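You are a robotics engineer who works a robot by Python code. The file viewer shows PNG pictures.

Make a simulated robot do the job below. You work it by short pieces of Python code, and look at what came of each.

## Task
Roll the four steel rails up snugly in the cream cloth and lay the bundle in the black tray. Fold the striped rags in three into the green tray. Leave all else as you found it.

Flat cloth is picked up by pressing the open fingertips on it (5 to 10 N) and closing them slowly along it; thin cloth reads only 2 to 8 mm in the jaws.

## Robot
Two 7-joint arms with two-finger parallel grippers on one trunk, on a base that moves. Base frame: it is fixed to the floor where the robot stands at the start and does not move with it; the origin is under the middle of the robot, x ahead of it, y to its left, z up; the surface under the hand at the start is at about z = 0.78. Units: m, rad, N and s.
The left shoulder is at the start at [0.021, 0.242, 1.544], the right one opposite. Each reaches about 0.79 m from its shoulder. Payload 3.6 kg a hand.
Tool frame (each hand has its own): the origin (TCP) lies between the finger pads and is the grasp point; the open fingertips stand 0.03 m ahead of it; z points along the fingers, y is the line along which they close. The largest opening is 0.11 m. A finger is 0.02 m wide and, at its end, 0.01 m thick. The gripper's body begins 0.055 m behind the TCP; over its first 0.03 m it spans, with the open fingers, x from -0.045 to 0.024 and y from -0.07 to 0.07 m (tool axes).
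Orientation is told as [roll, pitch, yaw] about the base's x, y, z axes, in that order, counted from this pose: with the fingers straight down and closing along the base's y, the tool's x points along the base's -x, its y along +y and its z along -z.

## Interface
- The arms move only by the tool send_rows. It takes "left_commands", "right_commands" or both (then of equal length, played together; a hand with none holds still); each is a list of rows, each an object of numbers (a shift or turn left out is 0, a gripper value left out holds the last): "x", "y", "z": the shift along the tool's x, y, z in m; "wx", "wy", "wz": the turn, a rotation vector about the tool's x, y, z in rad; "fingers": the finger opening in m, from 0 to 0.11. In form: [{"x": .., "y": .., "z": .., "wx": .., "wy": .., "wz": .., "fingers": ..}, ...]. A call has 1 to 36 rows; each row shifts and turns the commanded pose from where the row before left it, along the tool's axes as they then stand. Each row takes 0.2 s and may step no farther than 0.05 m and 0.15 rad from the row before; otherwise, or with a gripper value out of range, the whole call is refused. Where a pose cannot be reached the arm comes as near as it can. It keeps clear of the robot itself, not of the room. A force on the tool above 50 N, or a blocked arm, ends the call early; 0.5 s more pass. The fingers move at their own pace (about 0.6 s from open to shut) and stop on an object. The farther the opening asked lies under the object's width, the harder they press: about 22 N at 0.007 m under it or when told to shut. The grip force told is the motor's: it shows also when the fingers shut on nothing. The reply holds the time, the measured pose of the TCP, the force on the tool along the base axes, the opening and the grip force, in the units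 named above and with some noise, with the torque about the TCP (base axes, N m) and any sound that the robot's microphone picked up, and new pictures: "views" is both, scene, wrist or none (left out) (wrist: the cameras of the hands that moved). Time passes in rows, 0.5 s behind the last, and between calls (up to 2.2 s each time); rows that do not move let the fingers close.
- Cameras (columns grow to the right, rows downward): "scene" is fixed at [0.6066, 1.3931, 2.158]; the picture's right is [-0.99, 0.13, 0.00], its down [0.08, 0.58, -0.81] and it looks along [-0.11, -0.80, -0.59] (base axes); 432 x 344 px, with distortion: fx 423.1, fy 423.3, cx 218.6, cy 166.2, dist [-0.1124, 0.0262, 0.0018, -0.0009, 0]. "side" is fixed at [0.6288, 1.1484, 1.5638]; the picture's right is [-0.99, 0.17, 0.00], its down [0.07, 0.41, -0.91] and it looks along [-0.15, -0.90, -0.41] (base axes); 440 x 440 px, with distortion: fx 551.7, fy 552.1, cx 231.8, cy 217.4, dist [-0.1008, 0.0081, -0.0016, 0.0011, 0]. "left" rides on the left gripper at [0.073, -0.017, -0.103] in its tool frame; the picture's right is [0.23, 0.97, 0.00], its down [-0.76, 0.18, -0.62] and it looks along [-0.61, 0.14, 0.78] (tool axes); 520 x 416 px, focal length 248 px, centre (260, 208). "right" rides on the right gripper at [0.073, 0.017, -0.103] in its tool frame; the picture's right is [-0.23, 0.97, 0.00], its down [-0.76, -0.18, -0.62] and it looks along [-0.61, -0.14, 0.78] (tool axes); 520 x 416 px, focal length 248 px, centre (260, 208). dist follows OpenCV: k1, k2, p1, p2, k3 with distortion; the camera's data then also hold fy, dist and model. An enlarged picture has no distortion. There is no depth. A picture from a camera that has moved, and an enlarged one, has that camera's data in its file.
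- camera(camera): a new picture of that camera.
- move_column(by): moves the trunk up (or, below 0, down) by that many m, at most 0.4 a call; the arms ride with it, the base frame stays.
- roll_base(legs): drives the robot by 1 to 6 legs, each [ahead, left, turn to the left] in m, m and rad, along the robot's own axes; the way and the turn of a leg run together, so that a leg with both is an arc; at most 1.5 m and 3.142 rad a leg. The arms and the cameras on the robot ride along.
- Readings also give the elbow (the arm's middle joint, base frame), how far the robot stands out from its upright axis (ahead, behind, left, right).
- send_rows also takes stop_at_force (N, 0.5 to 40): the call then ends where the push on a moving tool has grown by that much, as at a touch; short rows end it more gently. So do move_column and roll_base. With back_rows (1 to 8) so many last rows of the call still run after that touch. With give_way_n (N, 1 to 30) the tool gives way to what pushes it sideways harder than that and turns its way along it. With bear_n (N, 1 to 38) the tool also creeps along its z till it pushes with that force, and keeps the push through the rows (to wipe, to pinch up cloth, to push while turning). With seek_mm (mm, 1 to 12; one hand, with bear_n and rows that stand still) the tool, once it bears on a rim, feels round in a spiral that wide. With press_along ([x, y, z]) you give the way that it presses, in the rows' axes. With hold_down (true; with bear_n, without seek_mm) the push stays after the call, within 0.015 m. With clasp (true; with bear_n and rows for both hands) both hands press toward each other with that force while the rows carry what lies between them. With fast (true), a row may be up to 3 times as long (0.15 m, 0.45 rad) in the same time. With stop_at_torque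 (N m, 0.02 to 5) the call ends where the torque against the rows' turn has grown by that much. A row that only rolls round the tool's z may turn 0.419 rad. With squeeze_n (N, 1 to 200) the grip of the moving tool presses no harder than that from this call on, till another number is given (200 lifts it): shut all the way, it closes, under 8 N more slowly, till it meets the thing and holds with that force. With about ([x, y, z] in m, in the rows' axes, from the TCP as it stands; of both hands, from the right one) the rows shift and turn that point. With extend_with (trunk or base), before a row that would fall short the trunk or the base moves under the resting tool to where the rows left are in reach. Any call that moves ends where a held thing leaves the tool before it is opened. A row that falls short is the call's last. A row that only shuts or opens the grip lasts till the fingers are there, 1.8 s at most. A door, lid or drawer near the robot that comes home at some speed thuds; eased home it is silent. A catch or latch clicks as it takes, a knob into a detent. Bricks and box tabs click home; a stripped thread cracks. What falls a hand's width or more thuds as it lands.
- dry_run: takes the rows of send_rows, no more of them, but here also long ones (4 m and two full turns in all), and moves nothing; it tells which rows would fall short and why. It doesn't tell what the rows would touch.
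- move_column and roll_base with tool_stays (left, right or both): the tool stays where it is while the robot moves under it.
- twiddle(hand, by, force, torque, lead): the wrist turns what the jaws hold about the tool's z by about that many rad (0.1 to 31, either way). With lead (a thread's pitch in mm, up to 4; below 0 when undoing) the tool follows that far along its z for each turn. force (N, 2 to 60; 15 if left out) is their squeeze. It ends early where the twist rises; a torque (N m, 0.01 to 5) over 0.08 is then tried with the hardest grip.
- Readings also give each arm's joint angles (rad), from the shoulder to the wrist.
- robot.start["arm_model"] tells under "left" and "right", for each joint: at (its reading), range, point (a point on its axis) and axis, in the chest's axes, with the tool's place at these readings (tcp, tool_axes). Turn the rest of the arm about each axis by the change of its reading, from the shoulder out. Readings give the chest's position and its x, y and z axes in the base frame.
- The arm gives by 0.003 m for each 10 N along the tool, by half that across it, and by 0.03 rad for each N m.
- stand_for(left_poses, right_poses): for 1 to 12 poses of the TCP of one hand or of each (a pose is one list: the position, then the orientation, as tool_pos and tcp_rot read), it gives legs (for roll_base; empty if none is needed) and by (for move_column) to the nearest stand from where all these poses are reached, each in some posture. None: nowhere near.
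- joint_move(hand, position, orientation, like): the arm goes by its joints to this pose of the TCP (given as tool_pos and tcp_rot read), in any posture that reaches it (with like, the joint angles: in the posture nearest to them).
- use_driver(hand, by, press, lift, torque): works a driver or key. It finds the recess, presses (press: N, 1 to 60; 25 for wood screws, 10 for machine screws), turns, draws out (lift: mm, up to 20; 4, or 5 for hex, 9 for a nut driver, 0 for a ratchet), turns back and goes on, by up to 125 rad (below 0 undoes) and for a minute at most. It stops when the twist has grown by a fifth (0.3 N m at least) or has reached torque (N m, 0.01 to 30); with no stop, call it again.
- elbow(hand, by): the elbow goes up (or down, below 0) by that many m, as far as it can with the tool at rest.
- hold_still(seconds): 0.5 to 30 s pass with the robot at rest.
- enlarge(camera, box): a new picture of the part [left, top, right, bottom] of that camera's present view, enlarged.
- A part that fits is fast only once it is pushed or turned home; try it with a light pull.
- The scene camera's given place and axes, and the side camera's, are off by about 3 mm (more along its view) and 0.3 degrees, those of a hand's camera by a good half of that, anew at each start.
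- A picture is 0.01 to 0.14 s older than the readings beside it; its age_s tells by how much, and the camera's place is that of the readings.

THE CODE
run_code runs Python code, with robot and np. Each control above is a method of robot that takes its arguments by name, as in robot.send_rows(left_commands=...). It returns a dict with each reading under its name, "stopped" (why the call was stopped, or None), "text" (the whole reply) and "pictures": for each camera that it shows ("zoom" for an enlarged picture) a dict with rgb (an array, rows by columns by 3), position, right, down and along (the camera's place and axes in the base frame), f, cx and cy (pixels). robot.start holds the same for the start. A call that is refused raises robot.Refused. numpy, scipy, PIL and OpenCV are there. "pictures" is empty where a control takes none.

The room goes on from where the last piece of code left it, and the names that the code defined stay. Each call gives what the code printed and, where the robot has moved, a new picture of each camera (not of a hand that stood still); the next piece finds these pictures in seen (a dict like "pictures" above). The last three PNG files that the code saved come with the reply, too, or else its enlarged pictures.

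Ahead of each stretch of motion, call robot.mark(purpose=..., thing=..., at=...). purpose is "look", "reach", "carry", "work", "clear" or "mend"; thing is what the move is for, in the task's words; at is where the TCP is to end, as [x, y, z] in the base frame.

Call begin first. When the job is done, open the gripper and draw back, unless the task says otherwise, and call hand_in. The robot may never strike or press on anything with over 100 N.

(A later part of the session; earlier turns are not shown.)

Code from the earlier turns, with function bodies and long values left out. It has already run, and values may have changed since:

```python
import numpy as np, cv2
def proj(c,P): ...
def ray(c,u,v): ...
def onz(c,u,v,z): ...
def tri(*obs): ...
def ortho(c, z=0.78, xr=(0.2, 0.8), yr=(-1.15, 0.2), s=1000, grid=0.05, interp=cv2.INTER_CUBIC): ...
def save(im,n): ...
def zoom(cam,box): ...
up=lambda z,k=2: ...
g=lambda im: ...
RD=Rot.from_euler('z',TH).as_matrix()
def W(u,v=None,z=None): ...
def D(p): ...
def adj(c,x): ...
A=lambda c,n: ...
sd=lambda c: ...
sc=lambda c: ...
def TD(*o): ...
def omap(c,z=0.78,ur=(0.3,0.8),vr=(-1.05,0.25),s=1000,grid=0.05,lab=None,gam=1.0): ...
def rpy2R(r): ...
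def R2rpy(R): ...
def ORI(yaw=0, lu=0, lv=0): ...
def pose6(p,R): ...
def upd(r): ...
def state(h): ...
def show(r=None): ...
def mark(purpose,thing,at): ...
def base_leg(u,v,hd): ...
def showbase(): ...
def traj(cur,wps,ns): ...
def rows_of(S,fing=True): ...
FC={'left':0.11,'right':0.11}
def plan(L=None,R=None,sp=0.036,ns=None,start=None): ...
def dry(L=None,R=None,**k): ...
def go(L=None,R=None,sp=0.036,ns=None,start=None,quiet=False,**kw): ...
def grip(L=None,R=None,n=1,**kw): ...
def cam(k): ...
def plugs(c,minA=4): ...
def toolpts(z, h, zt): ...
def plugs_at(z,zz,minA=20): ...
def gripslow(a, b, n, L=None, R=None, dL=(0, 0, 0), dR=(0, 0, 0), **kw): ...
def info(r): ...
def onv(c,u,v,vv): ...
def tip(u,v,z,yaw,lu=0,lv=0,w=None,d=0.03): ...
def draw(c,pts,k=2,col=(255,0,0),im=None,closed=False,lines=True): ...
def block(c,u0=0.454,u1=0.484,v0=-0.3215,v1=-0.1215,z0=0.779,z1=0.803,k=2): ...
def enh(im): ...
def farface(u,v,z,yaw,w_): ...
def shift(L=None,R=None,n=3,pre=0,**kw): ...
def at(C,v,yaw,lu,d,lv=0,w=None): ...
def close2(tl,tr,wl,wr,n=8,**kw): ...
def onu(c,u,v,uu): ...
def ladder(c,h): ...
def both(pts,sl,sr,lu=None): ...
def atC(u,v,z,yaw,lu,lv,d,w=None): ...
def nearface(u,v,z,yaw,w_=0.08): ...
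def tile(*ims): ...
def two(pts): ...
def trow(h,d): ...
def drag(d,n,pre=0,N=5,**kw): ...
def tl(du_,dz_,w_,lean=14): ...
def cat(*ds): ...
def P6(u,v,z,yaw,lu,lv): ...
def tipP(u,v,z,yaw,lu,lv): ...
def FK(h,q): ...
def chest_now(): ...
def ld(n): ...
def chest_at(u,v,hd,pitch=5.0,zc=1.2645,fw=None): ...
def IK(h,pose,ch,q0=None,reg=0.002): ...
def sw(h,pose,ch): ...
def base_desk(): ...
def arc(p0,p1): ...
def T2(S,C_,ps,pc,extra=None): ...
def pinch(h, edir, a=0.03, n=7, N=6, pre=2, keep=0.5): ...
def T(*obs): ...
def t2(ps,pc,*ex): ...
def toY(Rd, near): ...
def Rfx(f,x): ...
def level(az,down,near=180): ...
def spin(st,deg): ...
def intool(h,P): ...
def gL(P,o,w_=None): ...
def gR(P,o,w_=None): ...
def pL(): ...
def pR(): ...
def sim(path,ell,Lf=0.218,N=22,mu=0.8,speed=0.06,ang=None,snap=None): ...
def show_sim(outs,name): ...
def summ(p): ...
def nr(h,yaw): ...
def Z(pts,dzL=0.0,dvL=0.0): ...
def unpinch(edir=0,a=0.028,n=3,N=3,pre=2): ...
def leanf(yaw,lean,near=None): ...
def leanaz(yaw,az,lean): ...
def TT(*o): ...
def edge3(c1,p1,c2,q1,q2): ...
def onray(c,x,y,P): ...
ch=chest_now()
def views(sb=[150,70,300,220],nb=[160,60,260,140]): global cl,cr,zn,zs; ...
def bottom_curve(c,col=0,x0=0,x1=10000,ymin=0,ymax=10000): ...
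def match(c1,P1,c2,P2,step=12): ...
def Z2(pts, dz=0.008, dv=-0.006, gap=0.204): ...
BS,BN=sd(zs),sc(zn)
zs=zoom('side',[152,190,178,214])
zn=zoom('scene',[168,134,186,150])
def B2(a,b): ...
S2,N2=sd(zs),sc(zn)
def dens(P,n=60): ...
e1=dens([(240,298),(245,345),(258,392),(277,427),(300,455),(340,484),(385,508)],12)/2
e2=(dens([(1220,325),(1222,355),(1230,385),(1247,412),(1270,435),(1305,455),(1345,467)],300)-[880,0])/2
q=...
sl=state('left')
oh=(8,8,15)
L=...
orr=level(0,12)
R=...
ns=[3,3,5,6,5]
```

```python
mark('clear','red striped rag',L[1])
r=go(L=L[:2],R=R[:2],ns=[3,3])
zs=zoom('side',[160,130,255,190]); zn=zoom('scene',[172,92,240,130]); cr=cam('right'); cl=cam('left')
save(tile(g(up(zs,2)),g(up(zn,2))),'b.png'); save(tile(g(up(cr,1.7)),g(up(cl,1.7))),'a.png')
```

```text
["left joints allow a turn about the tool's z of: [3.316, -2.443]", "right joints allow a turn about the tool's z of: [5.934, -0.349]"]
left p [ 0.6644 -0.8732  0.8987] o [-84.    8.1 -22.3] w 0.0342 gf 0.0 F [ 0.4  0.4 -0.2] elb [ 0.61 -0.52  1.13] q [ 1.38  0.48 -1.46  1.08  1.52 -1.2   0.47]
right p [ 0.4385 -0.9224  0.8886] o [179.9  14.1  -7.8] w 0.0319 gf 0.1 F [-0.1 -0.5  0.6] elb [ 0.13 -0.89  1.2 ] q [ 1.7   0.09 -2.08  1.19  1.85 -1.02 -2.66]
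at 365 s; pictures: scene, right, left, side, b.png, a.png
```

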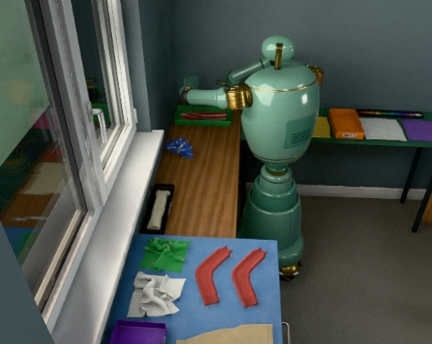

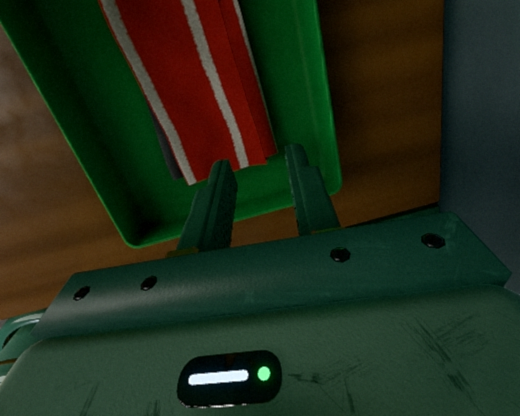

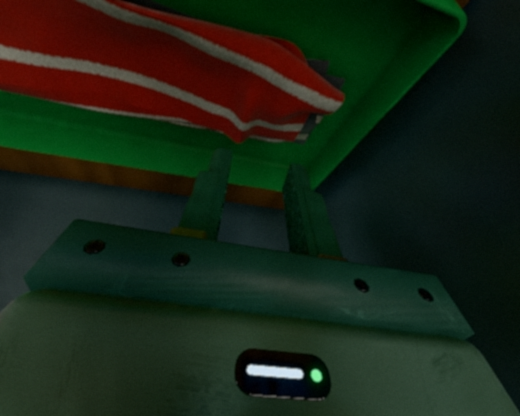

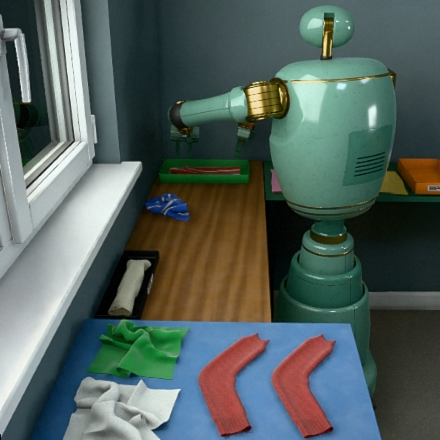

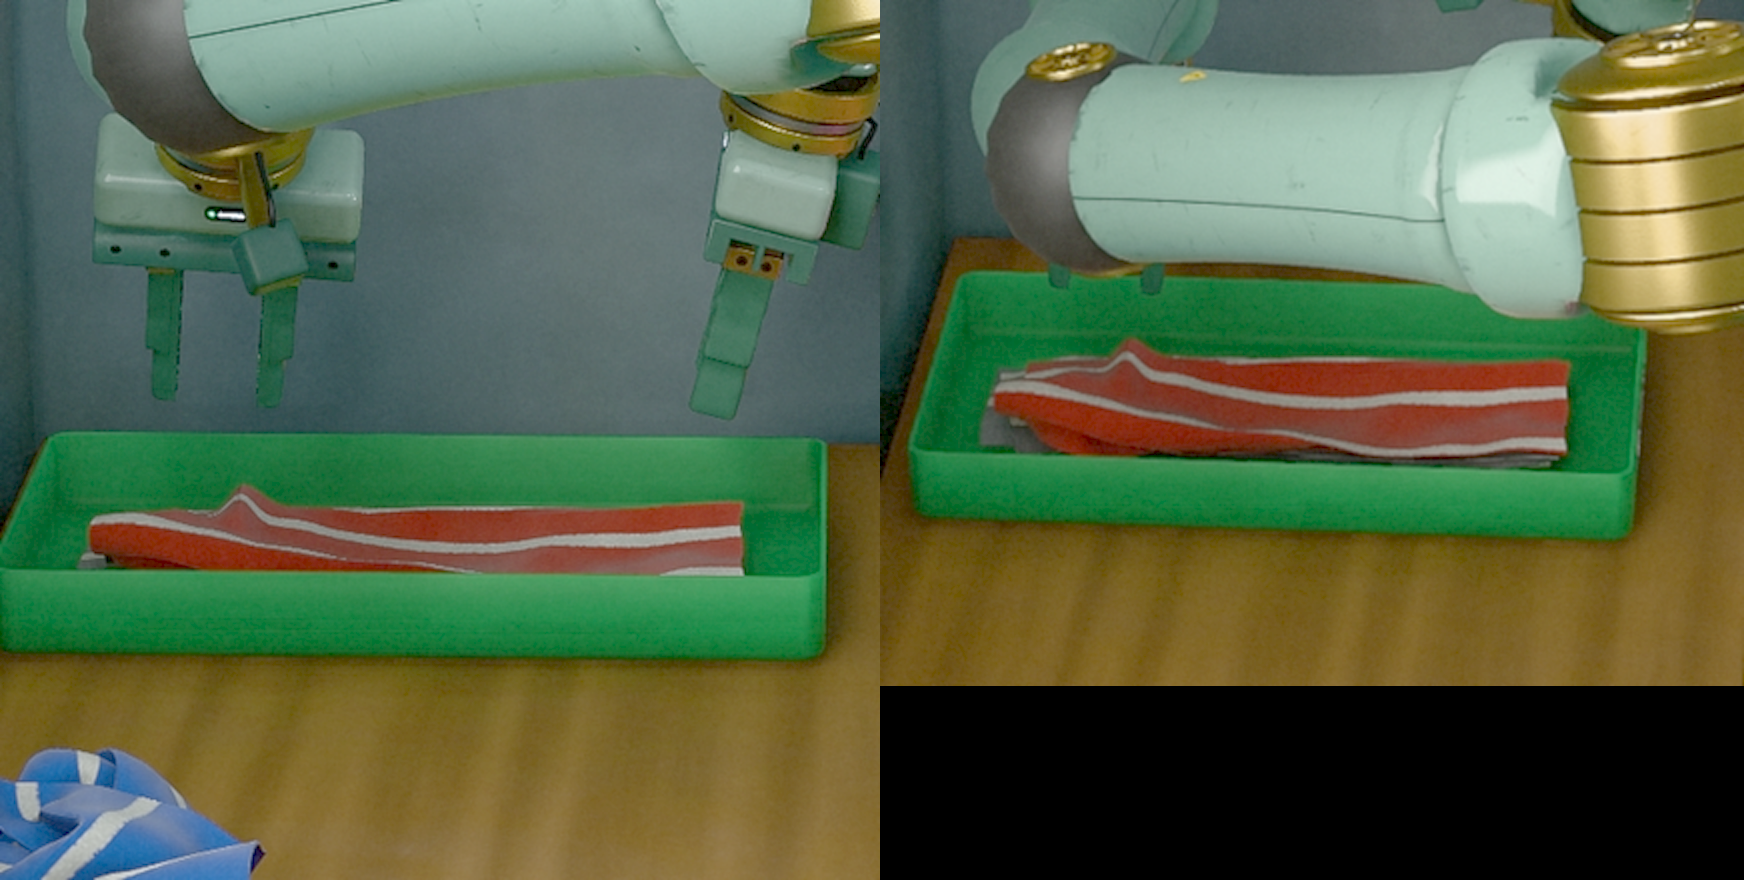

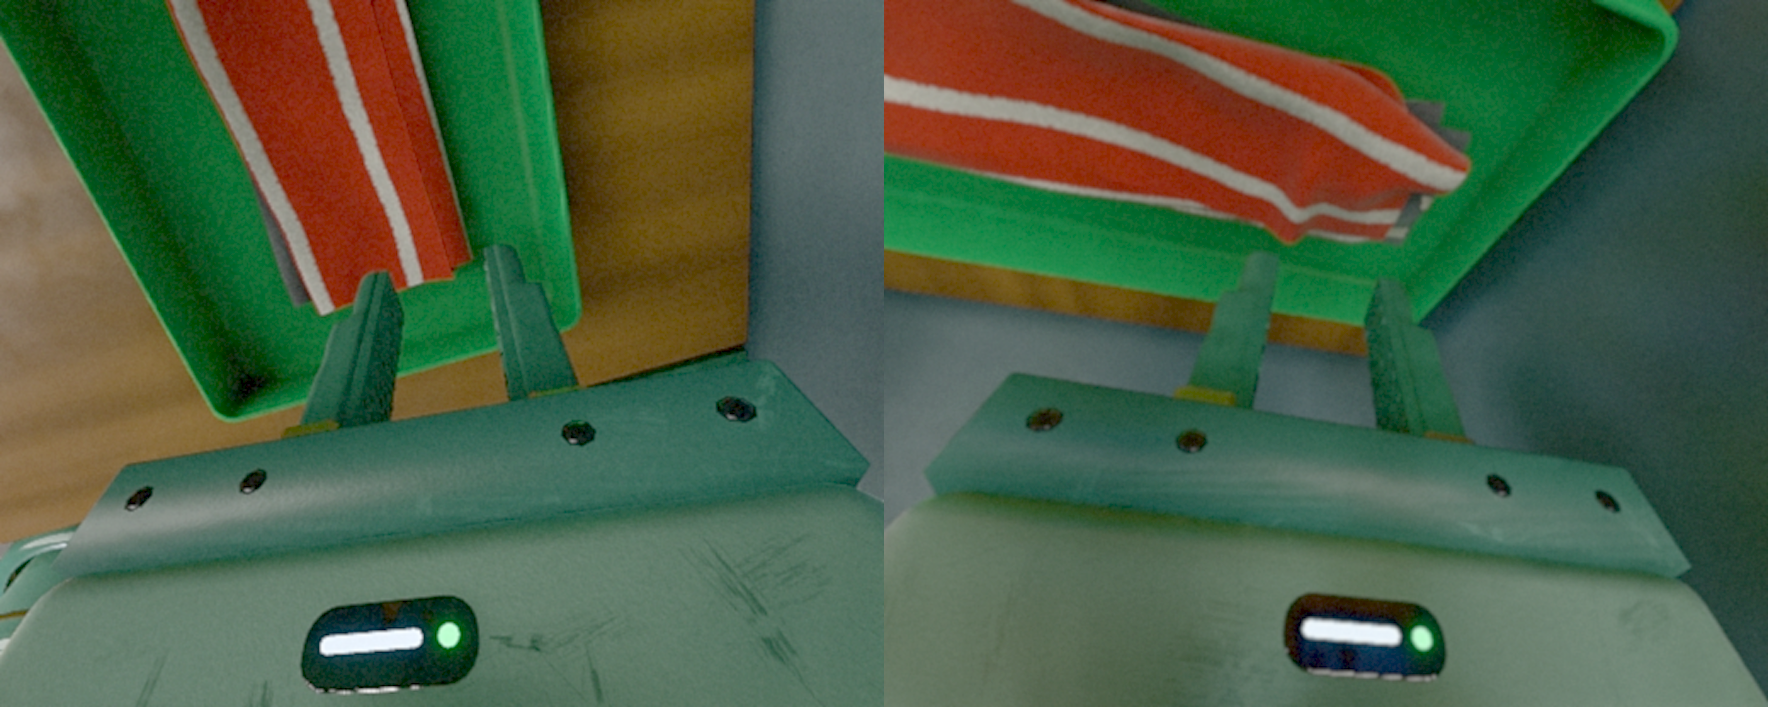

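```python
RS,RN,Rr,Rl=sd(zs),sc(zn),cr,cl
mark('reach','blue striped rag',L[-1])
r=go(L=L[2:],R=R[2:],ns=[5,6,5])
cr=cam('right'); cl=cam('left')
save(tile(g(up(cr,1.7)),g(up(cl,1.7))),'a.png')
```

```text
["left joints allow a turn about the tool's z of: [5.411, -0.524]", "right joints allow a turn about the tool's z of: [4.712, -2.618]"]
left p [ 0.6924 -0.5635  0.9013] o [ 7.9  8.  14.9] w 0.0313 gf 0.0 F [0.3 0.6 0.3] elb [ 0.67 -0.34  1.19] q [ 1.58  1.1  -1.84  1.79  1.9  -1.8   2.44]
right p [ 0.3805 -0.7448  0.9514] o [180.1  77.8   0.1] w 0.0319 gf 0.0 F [-0.2 -0.9  1.5] elb [-0.05 -0.89  1.04] q [ 1.02  0.61 -1.67  2.12 -0.32 -0.7  -1.52]
at 369 s; pictures: scene, right, left, side, a.png
```

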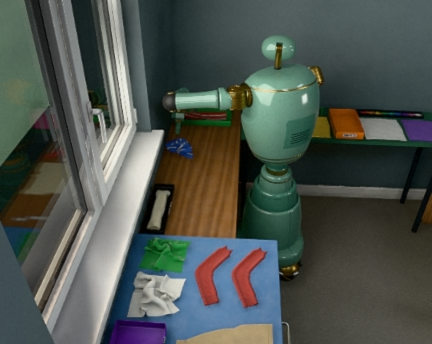

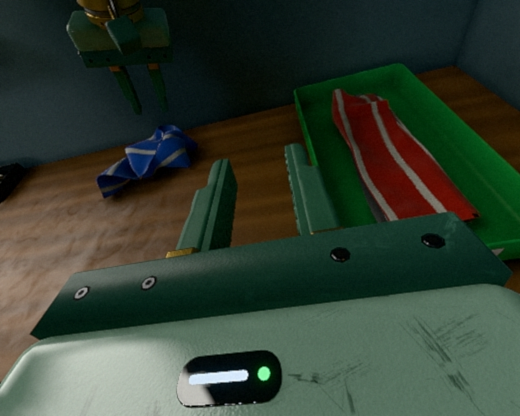

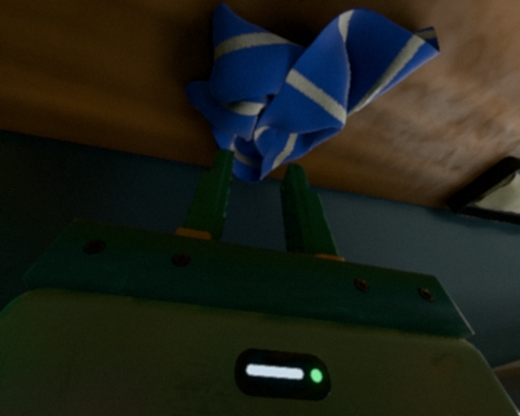

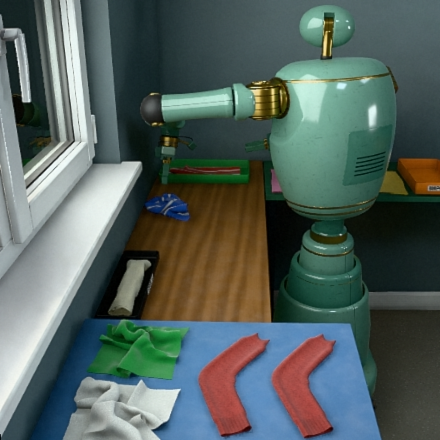

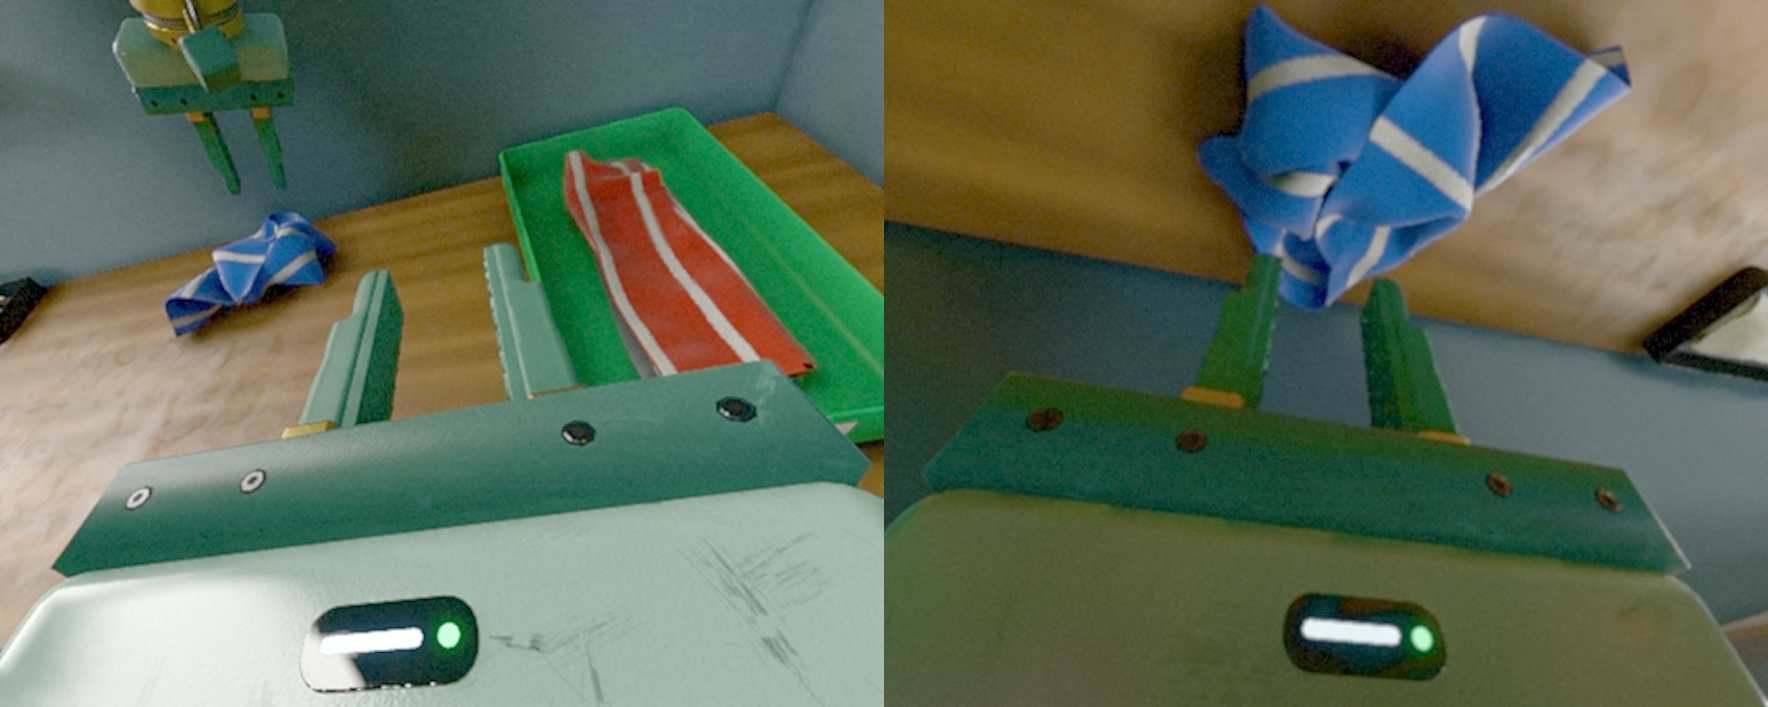

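```python
zl=zoom('left',[205,85,325,185]); zr=zoom('right',[125,112,205,176])
def st(im):
    im=im.astype(float); return (255*np.clip(im/np.percentile(im,99.5),0,1)**0.7).astype(np.uint8)
save(tile(st(up(zl,1.7)),st(up(zr,1.7))),'a.png')
for P in [(0.7121,-0.5306,0.8311),(0.7029,-0.5422,0.8264),(0.695,-0.5449,0.8252),(0.6557,-0.5417,0.8207),(0.6821,-0.5641,0.8311)]:
    print(P,np.round(proj(zl,W(np.array(P)))[0]*1.7),np.round(proj(zr,W(np.array(P)))[0]*1.7+[884,0]))
```

```text
(0.7121, -0.5306, 0.8311) [490. 487.] [1190.  168.]
(0.7029, -0.5422, 0.8264) [421. 372.] [1256.  208.]
(0.695, -0.5449, 0.8252) [426. 297.] [1265.  238.]
(0.6557, -0.5417, 0.8207) [616. -85.] [1209.  412.]
(0.6821, -0.5641, 0.8311) [308. 165.] [1339.  227.]
at 369 s; pictures: a.png
```

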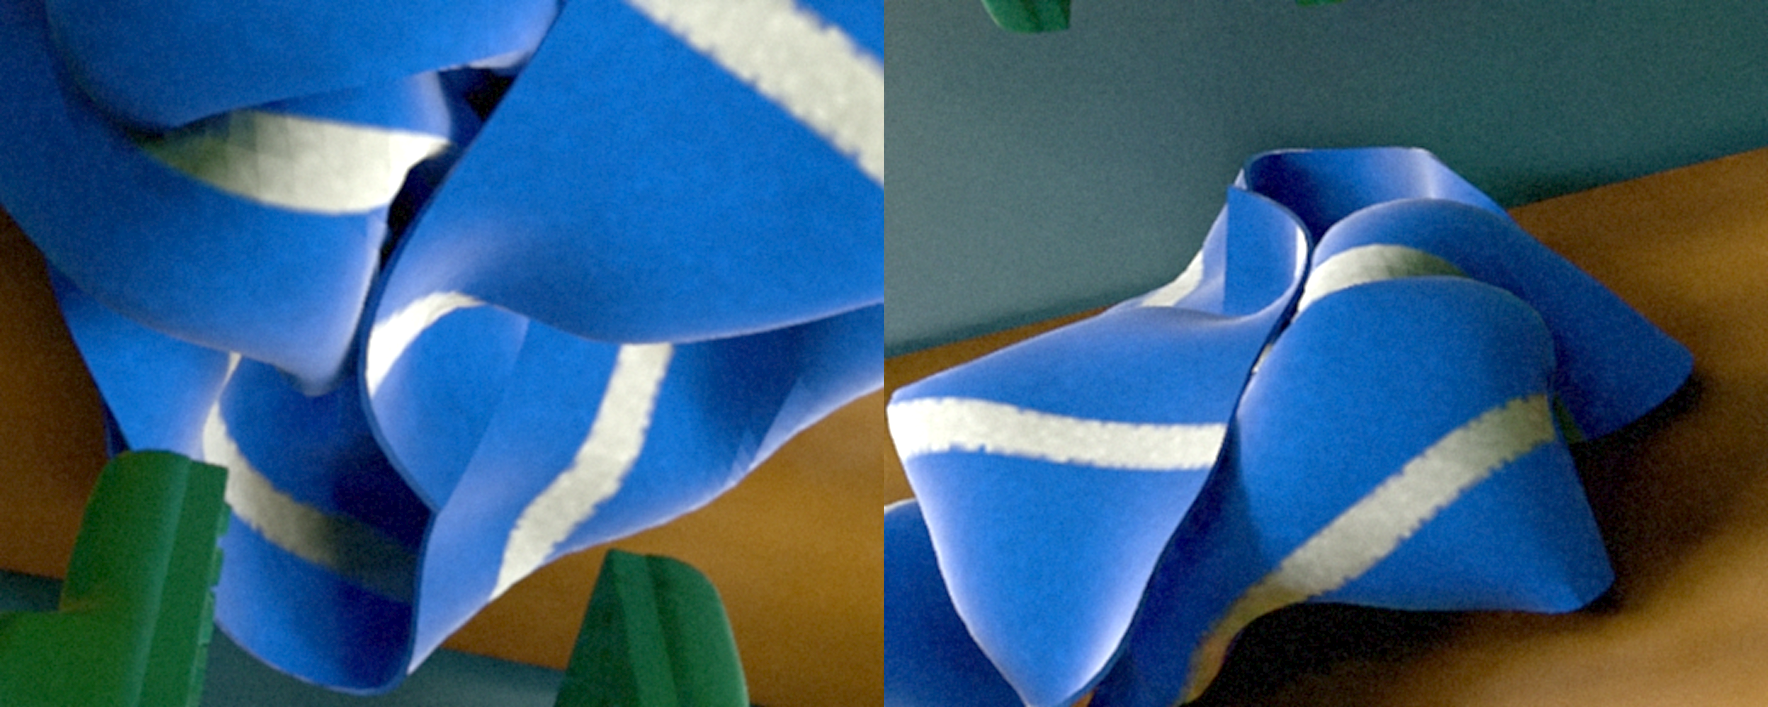

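```python
k=1.7
def l_(x,y): return (zl,x/k,y/k)
def r_(x,y): return (zr,(x-884)/k,y/k)
def s_(x,y): return (S2,x/2,y/2)
def n_(x,y): return (N2,(x-880)/2,y/2)
print('C',TT(l_(437,513),r_(1228,185)),TT(l_(437,513),s_(240,298),n_(1220,325)))
print('stripe e edge1',TT(l_(372,402),r_(1297,226)),TT(l_(372,402),s_(339,294),n_(1280,311)))
print('stripe e edge2',TT(l_(372,325),r_(1308,252)),TT(l_(372,325),s_(408,295),n_(1322,310)))
print('wall pt',TT(l_(412,672),(BS,94/2,412/2),(BN,(1027-880)/2,298/2)))
# long edge: plane from the right camera with rays of the left camera
for p in [(460,462),(485,410),(505,365),(527,322)]:
    print('long',p,edge3(zl,(p[0]/k,p[1]/k),zr,((1228-884)/k,185/k),((1224-884)/k,312/k)))
# long edge via side camera curve
el=dens([(437,513),(460,462),(485,410),(505,365),(527,322)],6)/k
es=dens([(240,298),(245,345),(258,392),(277,427),(300,455),(340,484),(385,508)],300)/2
print(np.round(match(zl,el,S2,es,1),4))
print('stripe lower', TT(l_(480,303),s_(385,415)))
print('lobe tip',TT(l_(320,392),s_(350,290)))
print('wall-loop stripe near',TT(l_(645,345),(BS,340/2,440/2)),TT(l_(500,592),(BS,125/2,465/2)))
print(zl['position'],D(np.array(zl['position'])))
```

```text
C (array([ 0.7248, -0.5286,  0.82  ]), array([0.5, 0.5])) (array([ 0.7148, -0.5344,  0.8292]), array([3. , 1.9, 1.5]))
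stripe e edge1 (array([ 0.7151, -0.5406,  0.815 ]), array([0.2, 0.2])) (array([ 0.7049, -0.5458,  0.8254]), array([3.2, 2.1, 1.4]))
stripe e edge2 (array([ 0.7053, -0.5448,  0.8153]), array([0.1, 0.1])) (array([ 0.697 , -0.5489,  0.8239]), array([3. , 2.1, 1.3]))
wall pt (array([ 0.7603, -0.5157,  0.8103]), array([1. , 0.5, 1.5]))
long (460, 462) [ 0.7178 -0.529   0.8189]
long (485, 410) [ 0.7141 -0.5257  0.8124]
long (505, 365) [ 0.7103 -0.5236  0.8077]
long (527, 322) [ 0.7076 -0.5202  0.8013]
[[ 0.7149 -0.535   0.8301  4.8267]
 [ 0.7129 -0.5343  0.829   0.1026]
 [ 0.7117 -0.531   0.8226  0.0278]
 [ 0.7095 -0.5284  0.8173  0.0286]
 [ 0.7064 -0.5266  0.8132  0.0065]
 [ 0.7026 -0.5251  0.8104  0.03  ]]
stripe lower (array([ 0.6976, -0.5341,  0.8148]), array([1.7, 1.7]))
lobe tip (array([ 0.7054, -0.5519,  0.8248]), array([3.4, 3.4]))
wall-loop stripe near (array([ 0.7011, -0.5078,  0.8072]), array([1.8, 1.8])) (array([ 0.7504, -0.5035,  0.8007]), array([0.7, 0.7]))
[ 0.4732 -0.7267  0.9833] [ 0.6097 -0.6167  0.9833]
at 369 s; pictures: none, as the robot has not moved
```

```python
og=(25,12,13); Rg=RD.T@ORI(*og); print(np.round(Rg.T,2))
Pc=np.array([0.7067,-0.5385,0.826])
w1=tip(*(Pc-0.011*Rg[:,2]),*og,0.022)
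box=np.array([[x,y,z] for x in(-0.045,0.024) for y in(-0.07,0.07) for z in(-0.055,-0.11)])
wf=tip(*(Pc+0.017*Rg[:,2]),*og,0.022)
print('max u',(np.array(wf[:3])+box@Rg.T)[:,0].max())
dry(L=[w1,wf])
mark('reach','blue striped rag',wf)
r=go(L=[w1],ns=[4])
zl=zoom('left',[205,100,325,200]); zr=zoom('right',[125,100,205,164]); zs=zoom('side',[152,180,182,212]); zn=zoom('scene',[166,128,190,150])
save(tile(st(up(zl,1.7)),st(up(zr,1.7))),'a.png'); save(tile(g(up(zs,2)),g(up(zn,2))),'b.png')
```

```text
[[-0.87 -0.41 -0.28]
 [-0.46  0.88  0.11]
 [ 0.2   0.22 -0.95]]
max u 0.7638314945643478
4 rows: every row is in reach
["left joints allow a turn about the tool's z of: [5.76, -0.175]"]
left p [ 0.6988 -0.5478  0.8652] o [25.1 11.9 13. ] w 0.0232 gf 0.0 F [0.2 0.6 0.2] elb [ 0.67 -0.33  1.17] q [ 1.5   1.13 -1.87  1.81  1.7  -1.67  2.73]
right p [ 0.3807 -0.7448  0.9513] o [180.1  77.8   0.1] w 0.0319 gf 0.1 F [-0.2 -0.6  1.6] elb [-0.05 -0.89  1.04] q [ 1.02  0.61 -1.66  2.12 -0.32 -0.7  -1.52]
at 370 s; pictures: scene, left, side, a.png, b.png
```

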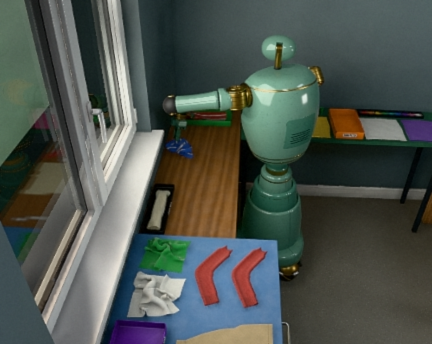

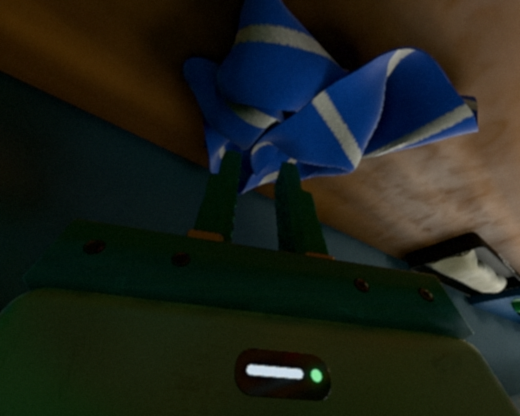

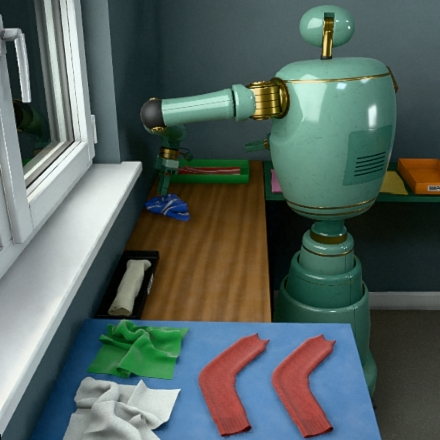

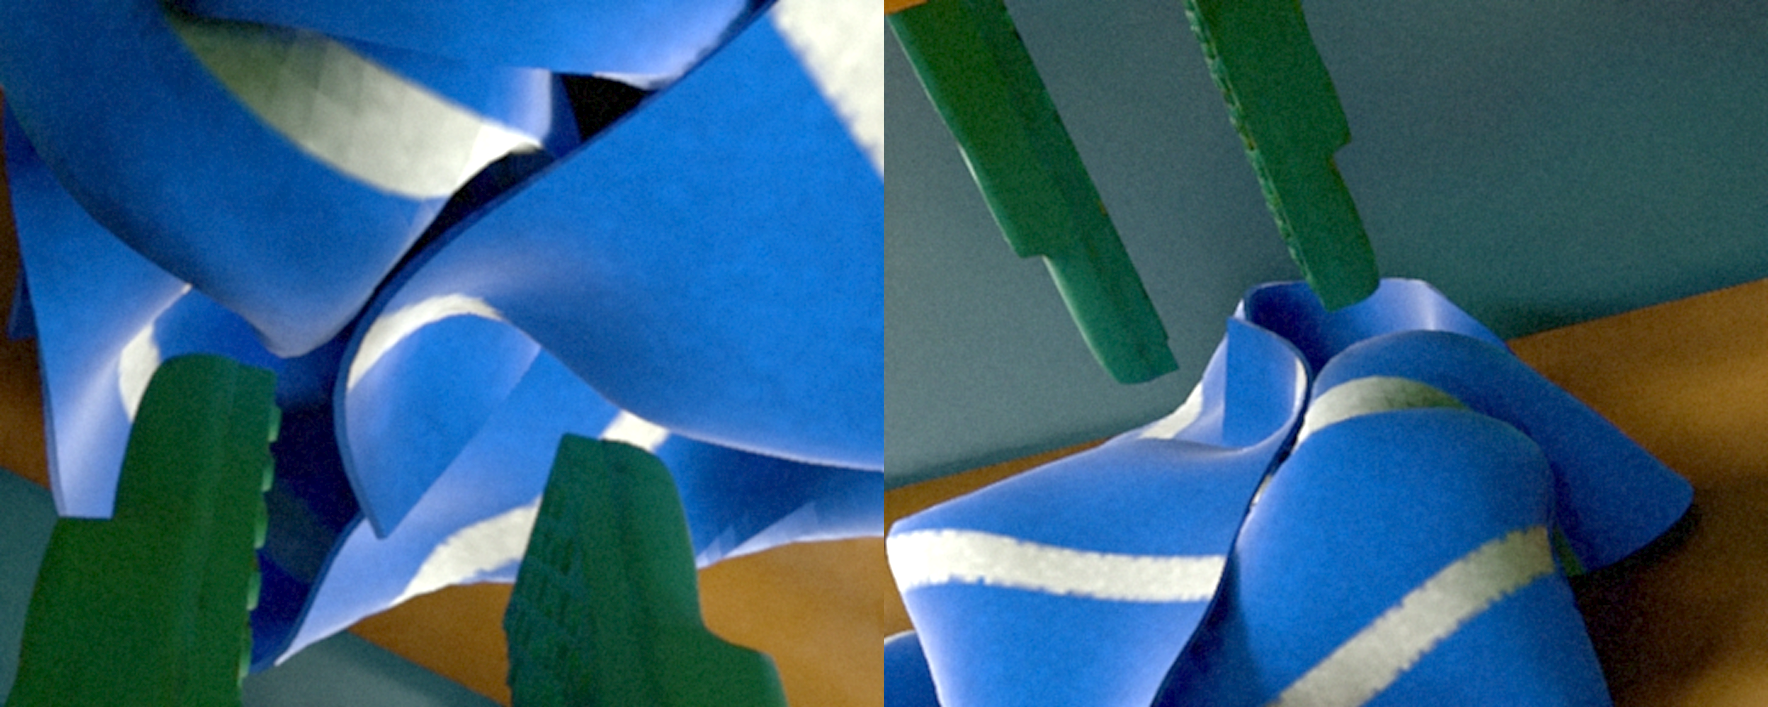

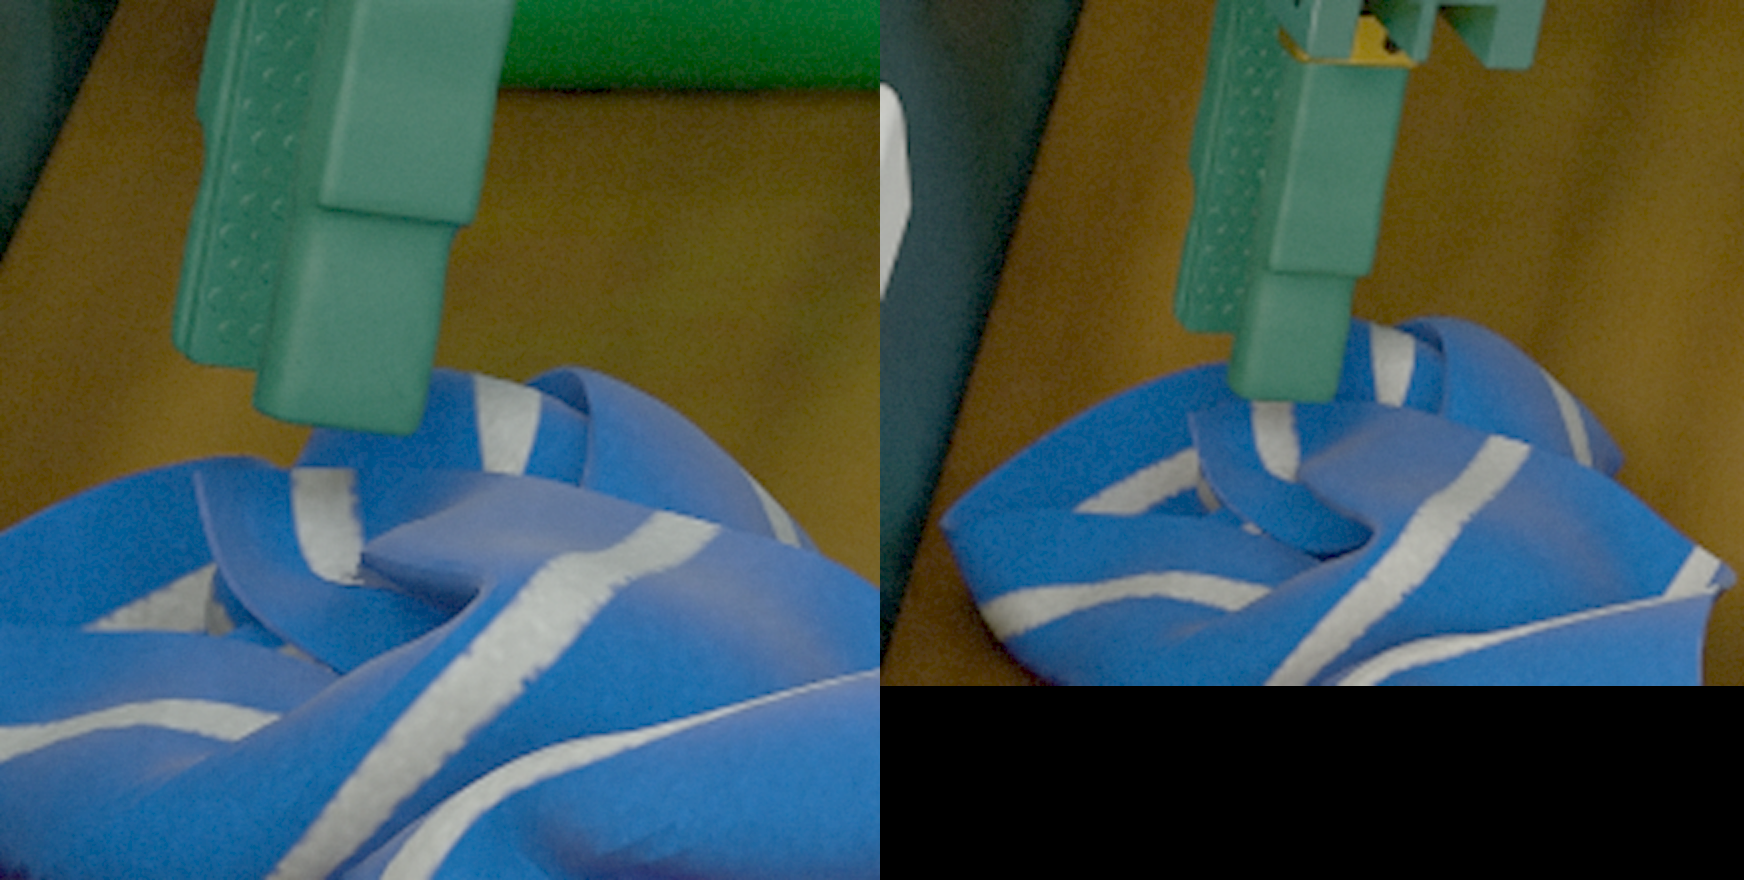

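```python
S2,N2=sd(zs),sc(zn)
sL=state('left'); Rg=RD.T@ORI(*sL[3:6])
def tool2(p): return sL[:3]+Rg@np.array(p)
w=sL[6]/2
for nm,p in [('near outer -x',(-0.009,w+0.009,0.03)),('near outer +x',(0.009,w+0.009,0.03)),('far inner -x',(-0.009,-w,0.03)),('near inner +x',(0.009,w,0.03)),('far inner +x',(0.009,-w,0.03))]:
    P=W(tool2(p)); print(nm,np.round(tool2(p),4),'side',np.round(proj(S2,P)[0]*2),'scene',np.round(proj(N2,P)[0]*2+[880,0]),'left',np.round(proj(zl,P)[0]*k),'right',np.round(proj(zr,P)[0]*k+[884,0]))
for nm,a,b,c,d in [('C',(381,538),(196,472),(1190,414),(1228,317)),('e1',(350,392),(292,468),(1252,402),(1297,360)),('e2',(372,310),(355,468),(1294,402),(1308,385))]:
    P=TT(l_(*a),s_(*b),n_(*c)); print(nm,P,intool('left',P[0]),'| side+scene',T(s_(*b),n_(*c)),'| l+r',T(l_(*a),r_(*d)))
```

```text
near outer -x [ 0.7032 -0.5191  0.8414] side [249. 428.] scene [1230.  399.] left [607. 616.] right [1079.  292.]
near outer +x [ 0.6876 -0.5266  0.8364] side [382. 444.] scene [1316.  403.] left [670. 443.] right [1115.  364.]
far inner -x [ 0.718  -0.5475  0.8378] side [171. 371.] scene [1179.  333.] left [259. 547.] right [1270.  223.]
near inner +x [ 0.6918 -0.5345  0.8354] side [359. 428.] scene [1302.  384.] left [568. 422.] right [1170.  343.]
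far inner +x [ 0.7024 -0.555   0.8328] side [302. 387.] scene [1265.  337.] left [297. 364.] right [1308.  292.]
C (array([ 0.7146, -0.5338,  0.8293]), array([2.5, 1.6, 1.4])) [-0.0094  0.0011  0.0406] | side+scene [ 0.7125 -0.5279  0.8316] | l+r [ 0.7257 -0.5269  0.8199]
e1 (array([ 0.7044, -0.5453,  0.8252]), array([2.7, 1.8, 1.5])) [ 0.0054 -0.0049  0.0398] | side+scene [ 0.7021 -0.5388  0.8278] | l+r [ 0.7154 -0.5392  0.8148]
e2 (array([ 0.6968, -0.5487,  0.8237]), array([2.8, 1.8, 1.8])) [ 0.0138 -0.0045  0.0389] | side+scene [ 0.6941 -0.54    0.8274] | l+r [ 0.7059 -0.5438  0.8151]
at 370 s; pictures: none, as the robot has not moved
```

```python
rows=[{'x':-0.0012,'y':0.0028,'z':0.008},{'x':-0.0005,'y':0.0005,'z':0.011},{'y':0.0005,'z':0.009}]
r=upd(robot.send_rows(left_commands=rows)); print(r['stopped']); show(r)
zl=zoom('left',[205,115,325,215]); zr=zoom('right',[125,100,205,164]); zs=zoom('side',[152,180,182,212]); zn=zoom('scene',[166,128,190,150])
save(tile(st(up(zl,1.7)),st(up(zr,1.7))),'a.png'); save(tile(g(up(zs,2)),g(up(zn,2))),'b.png')
```

```text
None
left p [ 0.7043 -0.5382  0.8392] o [25.  11.8 13.1] w 0.0223 gf 0.0 F [0.3 0.5 0.7] elb [ 0.67 -0.33  1.16] q [ 1.44  1.13 -1.88  1.76  1.63 -1.59  2.68]
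right p [ 0.3807 -0.7449  0.9512] o [180.1  77.8   0. ] w 0.0319 gf 0.1 F [-0.2 -1.1  1.4] elb [-0.05 -0.89  1.04] q [ 1.02  0.61 -1.66  2.12 -0.32 -0.7  -1.52]
at 371 s; pictures: scene, left, side, a.png, b.png
```

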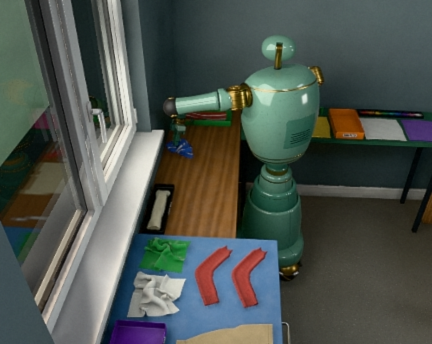

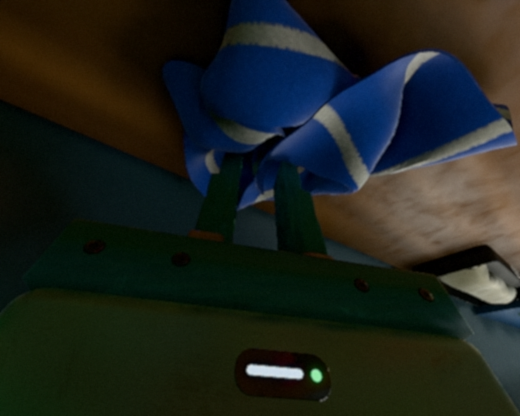

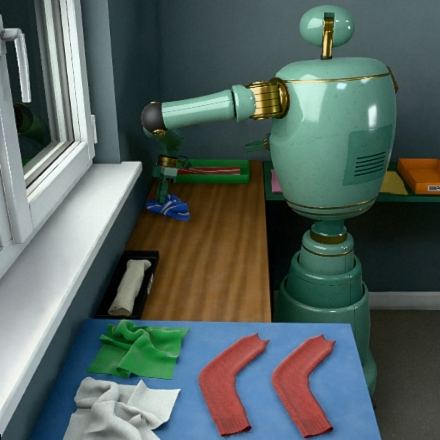

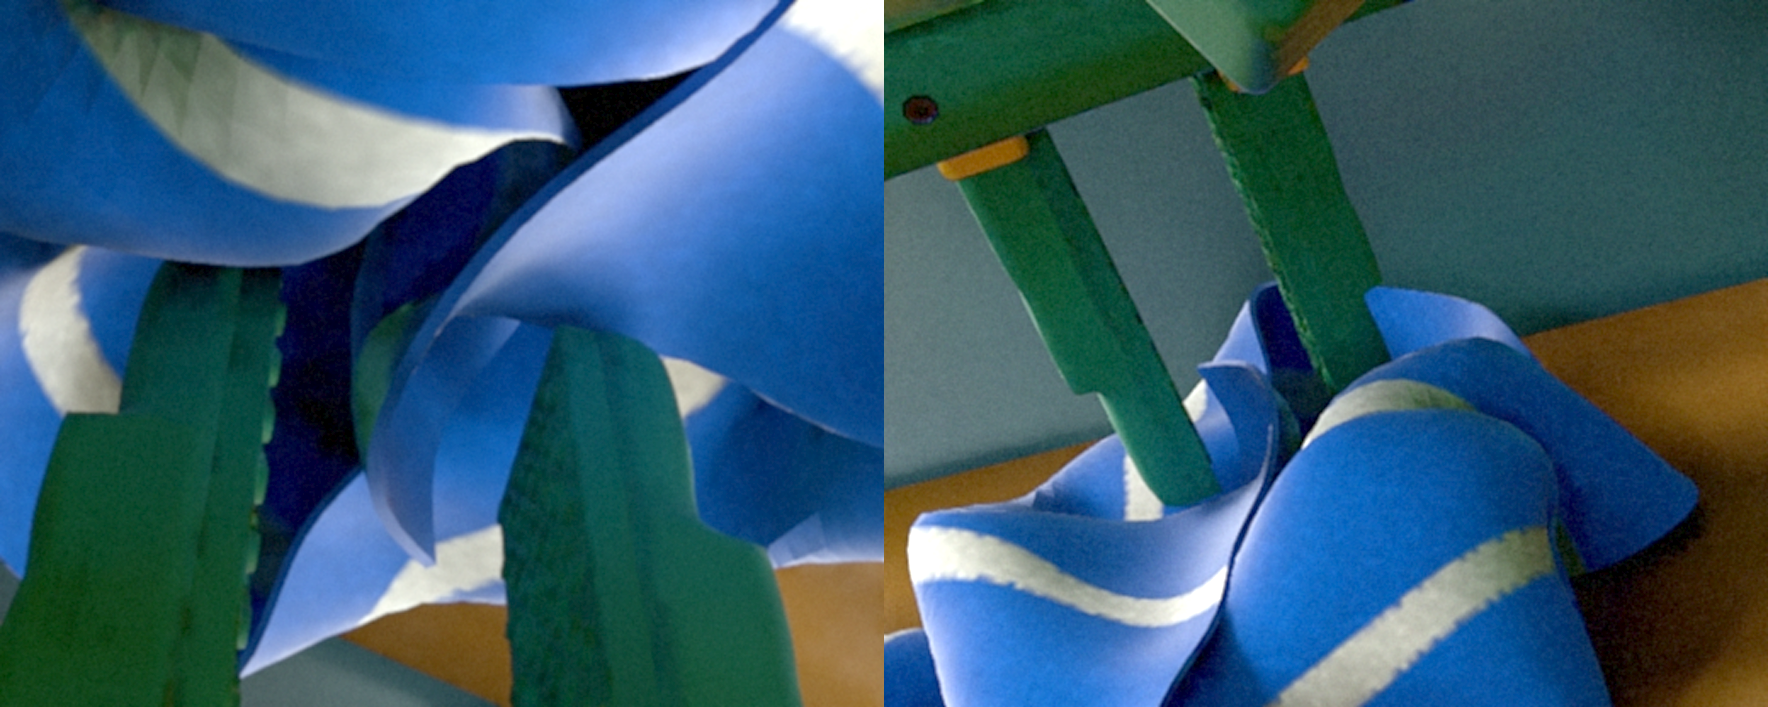

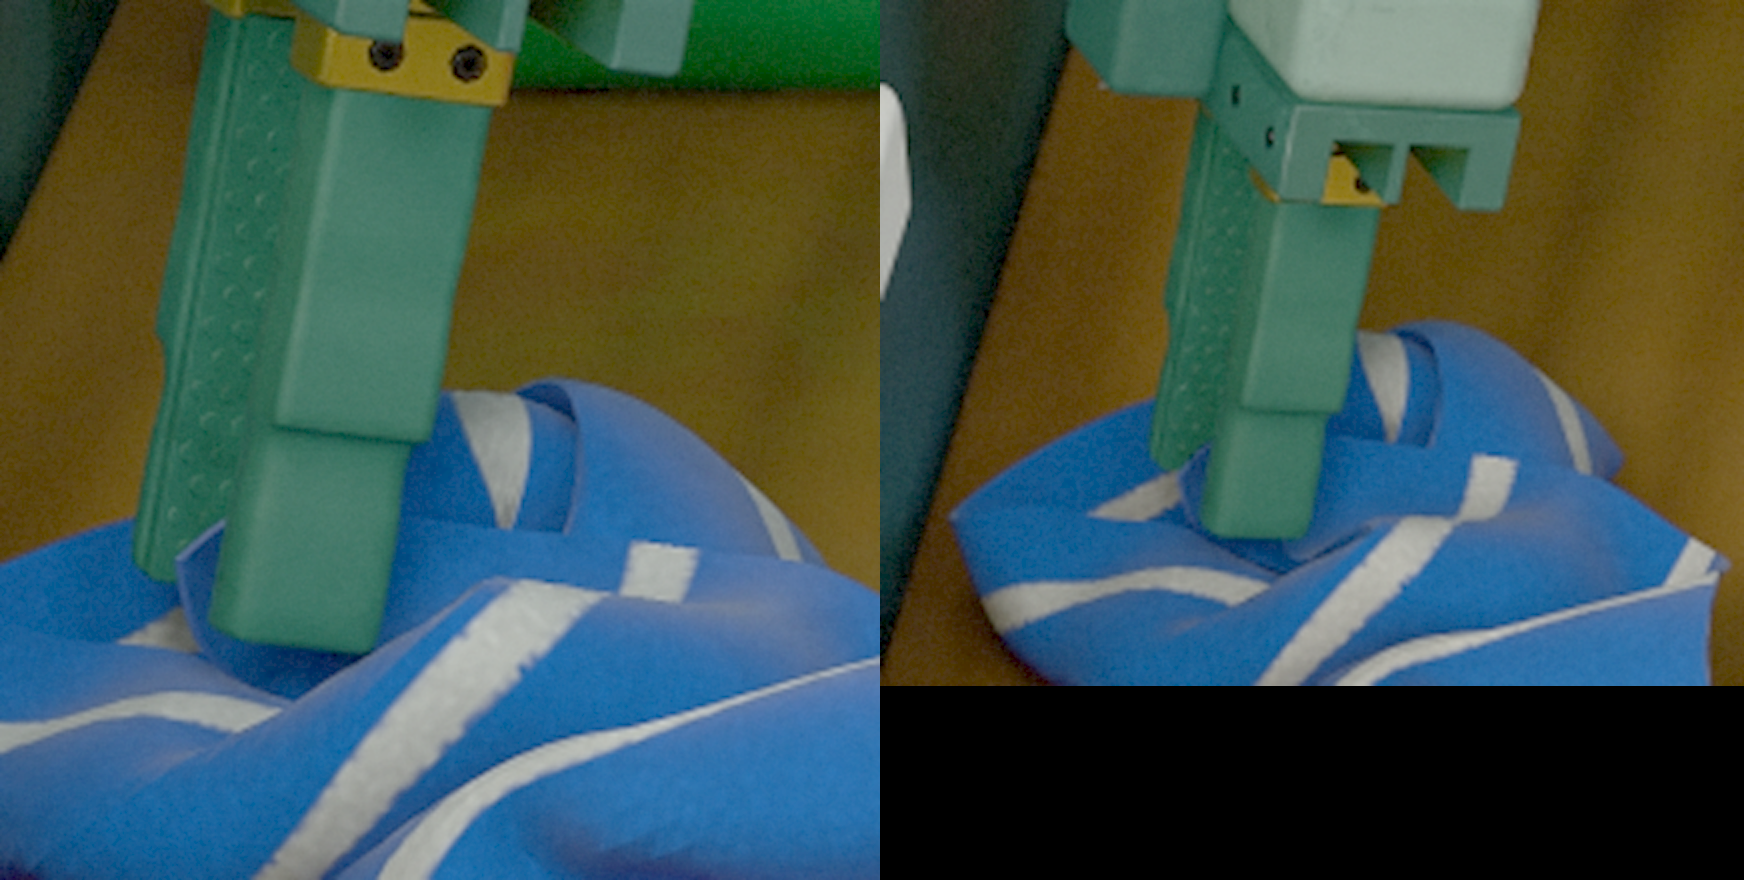

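```python
S2,N2=sd(zs),sc(zn); sL=state('left'); Rg=RD.T@ORI(*sL[3:6])
P=TT(l_(433,563),s_(178,555)); print(P,intool('left',P[0]))
for nm,p in [('tip+x',(0.009,0,0.03)),('tip-x',(-0.009,0,0.03)),('15 -x',(-0.009,0,0.015)),('15 +x',(0.009,0,0.015)),('22 +x',(0.009,0,0.022)),('22 -x',(-0.009,0,0.022))]:
    Q=W(tool2(p)); print(nm,'side',np.round(proj(S2,Q)[0]*2+[12,-15]),'left',np.round(proj(zl,Q)[0]*k+[-13,12]))
```

```text
(array([ 0.7153, -0.5242,  0.8226]), array([1.4, 1.4])) [-0.0107  0.0054  0.0212]
tip+x side [301. 607.] left [420. 300.]
tip-x side [169. 592.] left [372. 479.]
15 -x side [189. 479.] left [371. 577.]
15 +x side [322. 495.] left [422. 390.]
22 +x side [312. 547.] left [421. 346.]
22 -x side [180. 532.] left [372. 529.]
at 371 s; pictures: none, as the robot has not moved
```

```python
rows=[{'x':-0.001,'y':-0.0005,'z':0.003,'fingers':0.016},{'z':0.005}]
r=upd(robot.send_rows(left_commands=rows)); FC['left']=0.016; print(r['stopped']); show(r)
zl=zoom('left',[205,115,325,215]); zr=zoom('right',[125,100,205,164]); zs=zoom('side',[152,180,182,212]); zn=zoom('scene',[166,128,190,150])
save(tile(st(up(zl,1.7)),st(up(zr,1.7))),'a.png'); save(tile(g(up(zs,2)),g(up(zn,2))),'b.png')
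```

```text
None
left p [ 0.7065 -0.5359  0.8319] o [25.  11.7 13.2] w 0.0162 gf 0.0 F [-0.2  0.5  0.4] elb [ 0.67 -0.33  1.16] q [ 1.42  1.12 -1.88  1.74  1.62 -1.57  2.67]
right p [ 0.3807 -0.7449  0.9512] o [180.1  77.8   0. ] w 0.0319 gf 0.2 F [-0.1 -0.9  1.5] elb [-0.05 -0.89  1.04] q [ 1.02  0.61 -1.66  2.12 -0.32 -0.7  -1.52]
at 372 s; pictures: scene, left, side, a.png, b.png
```

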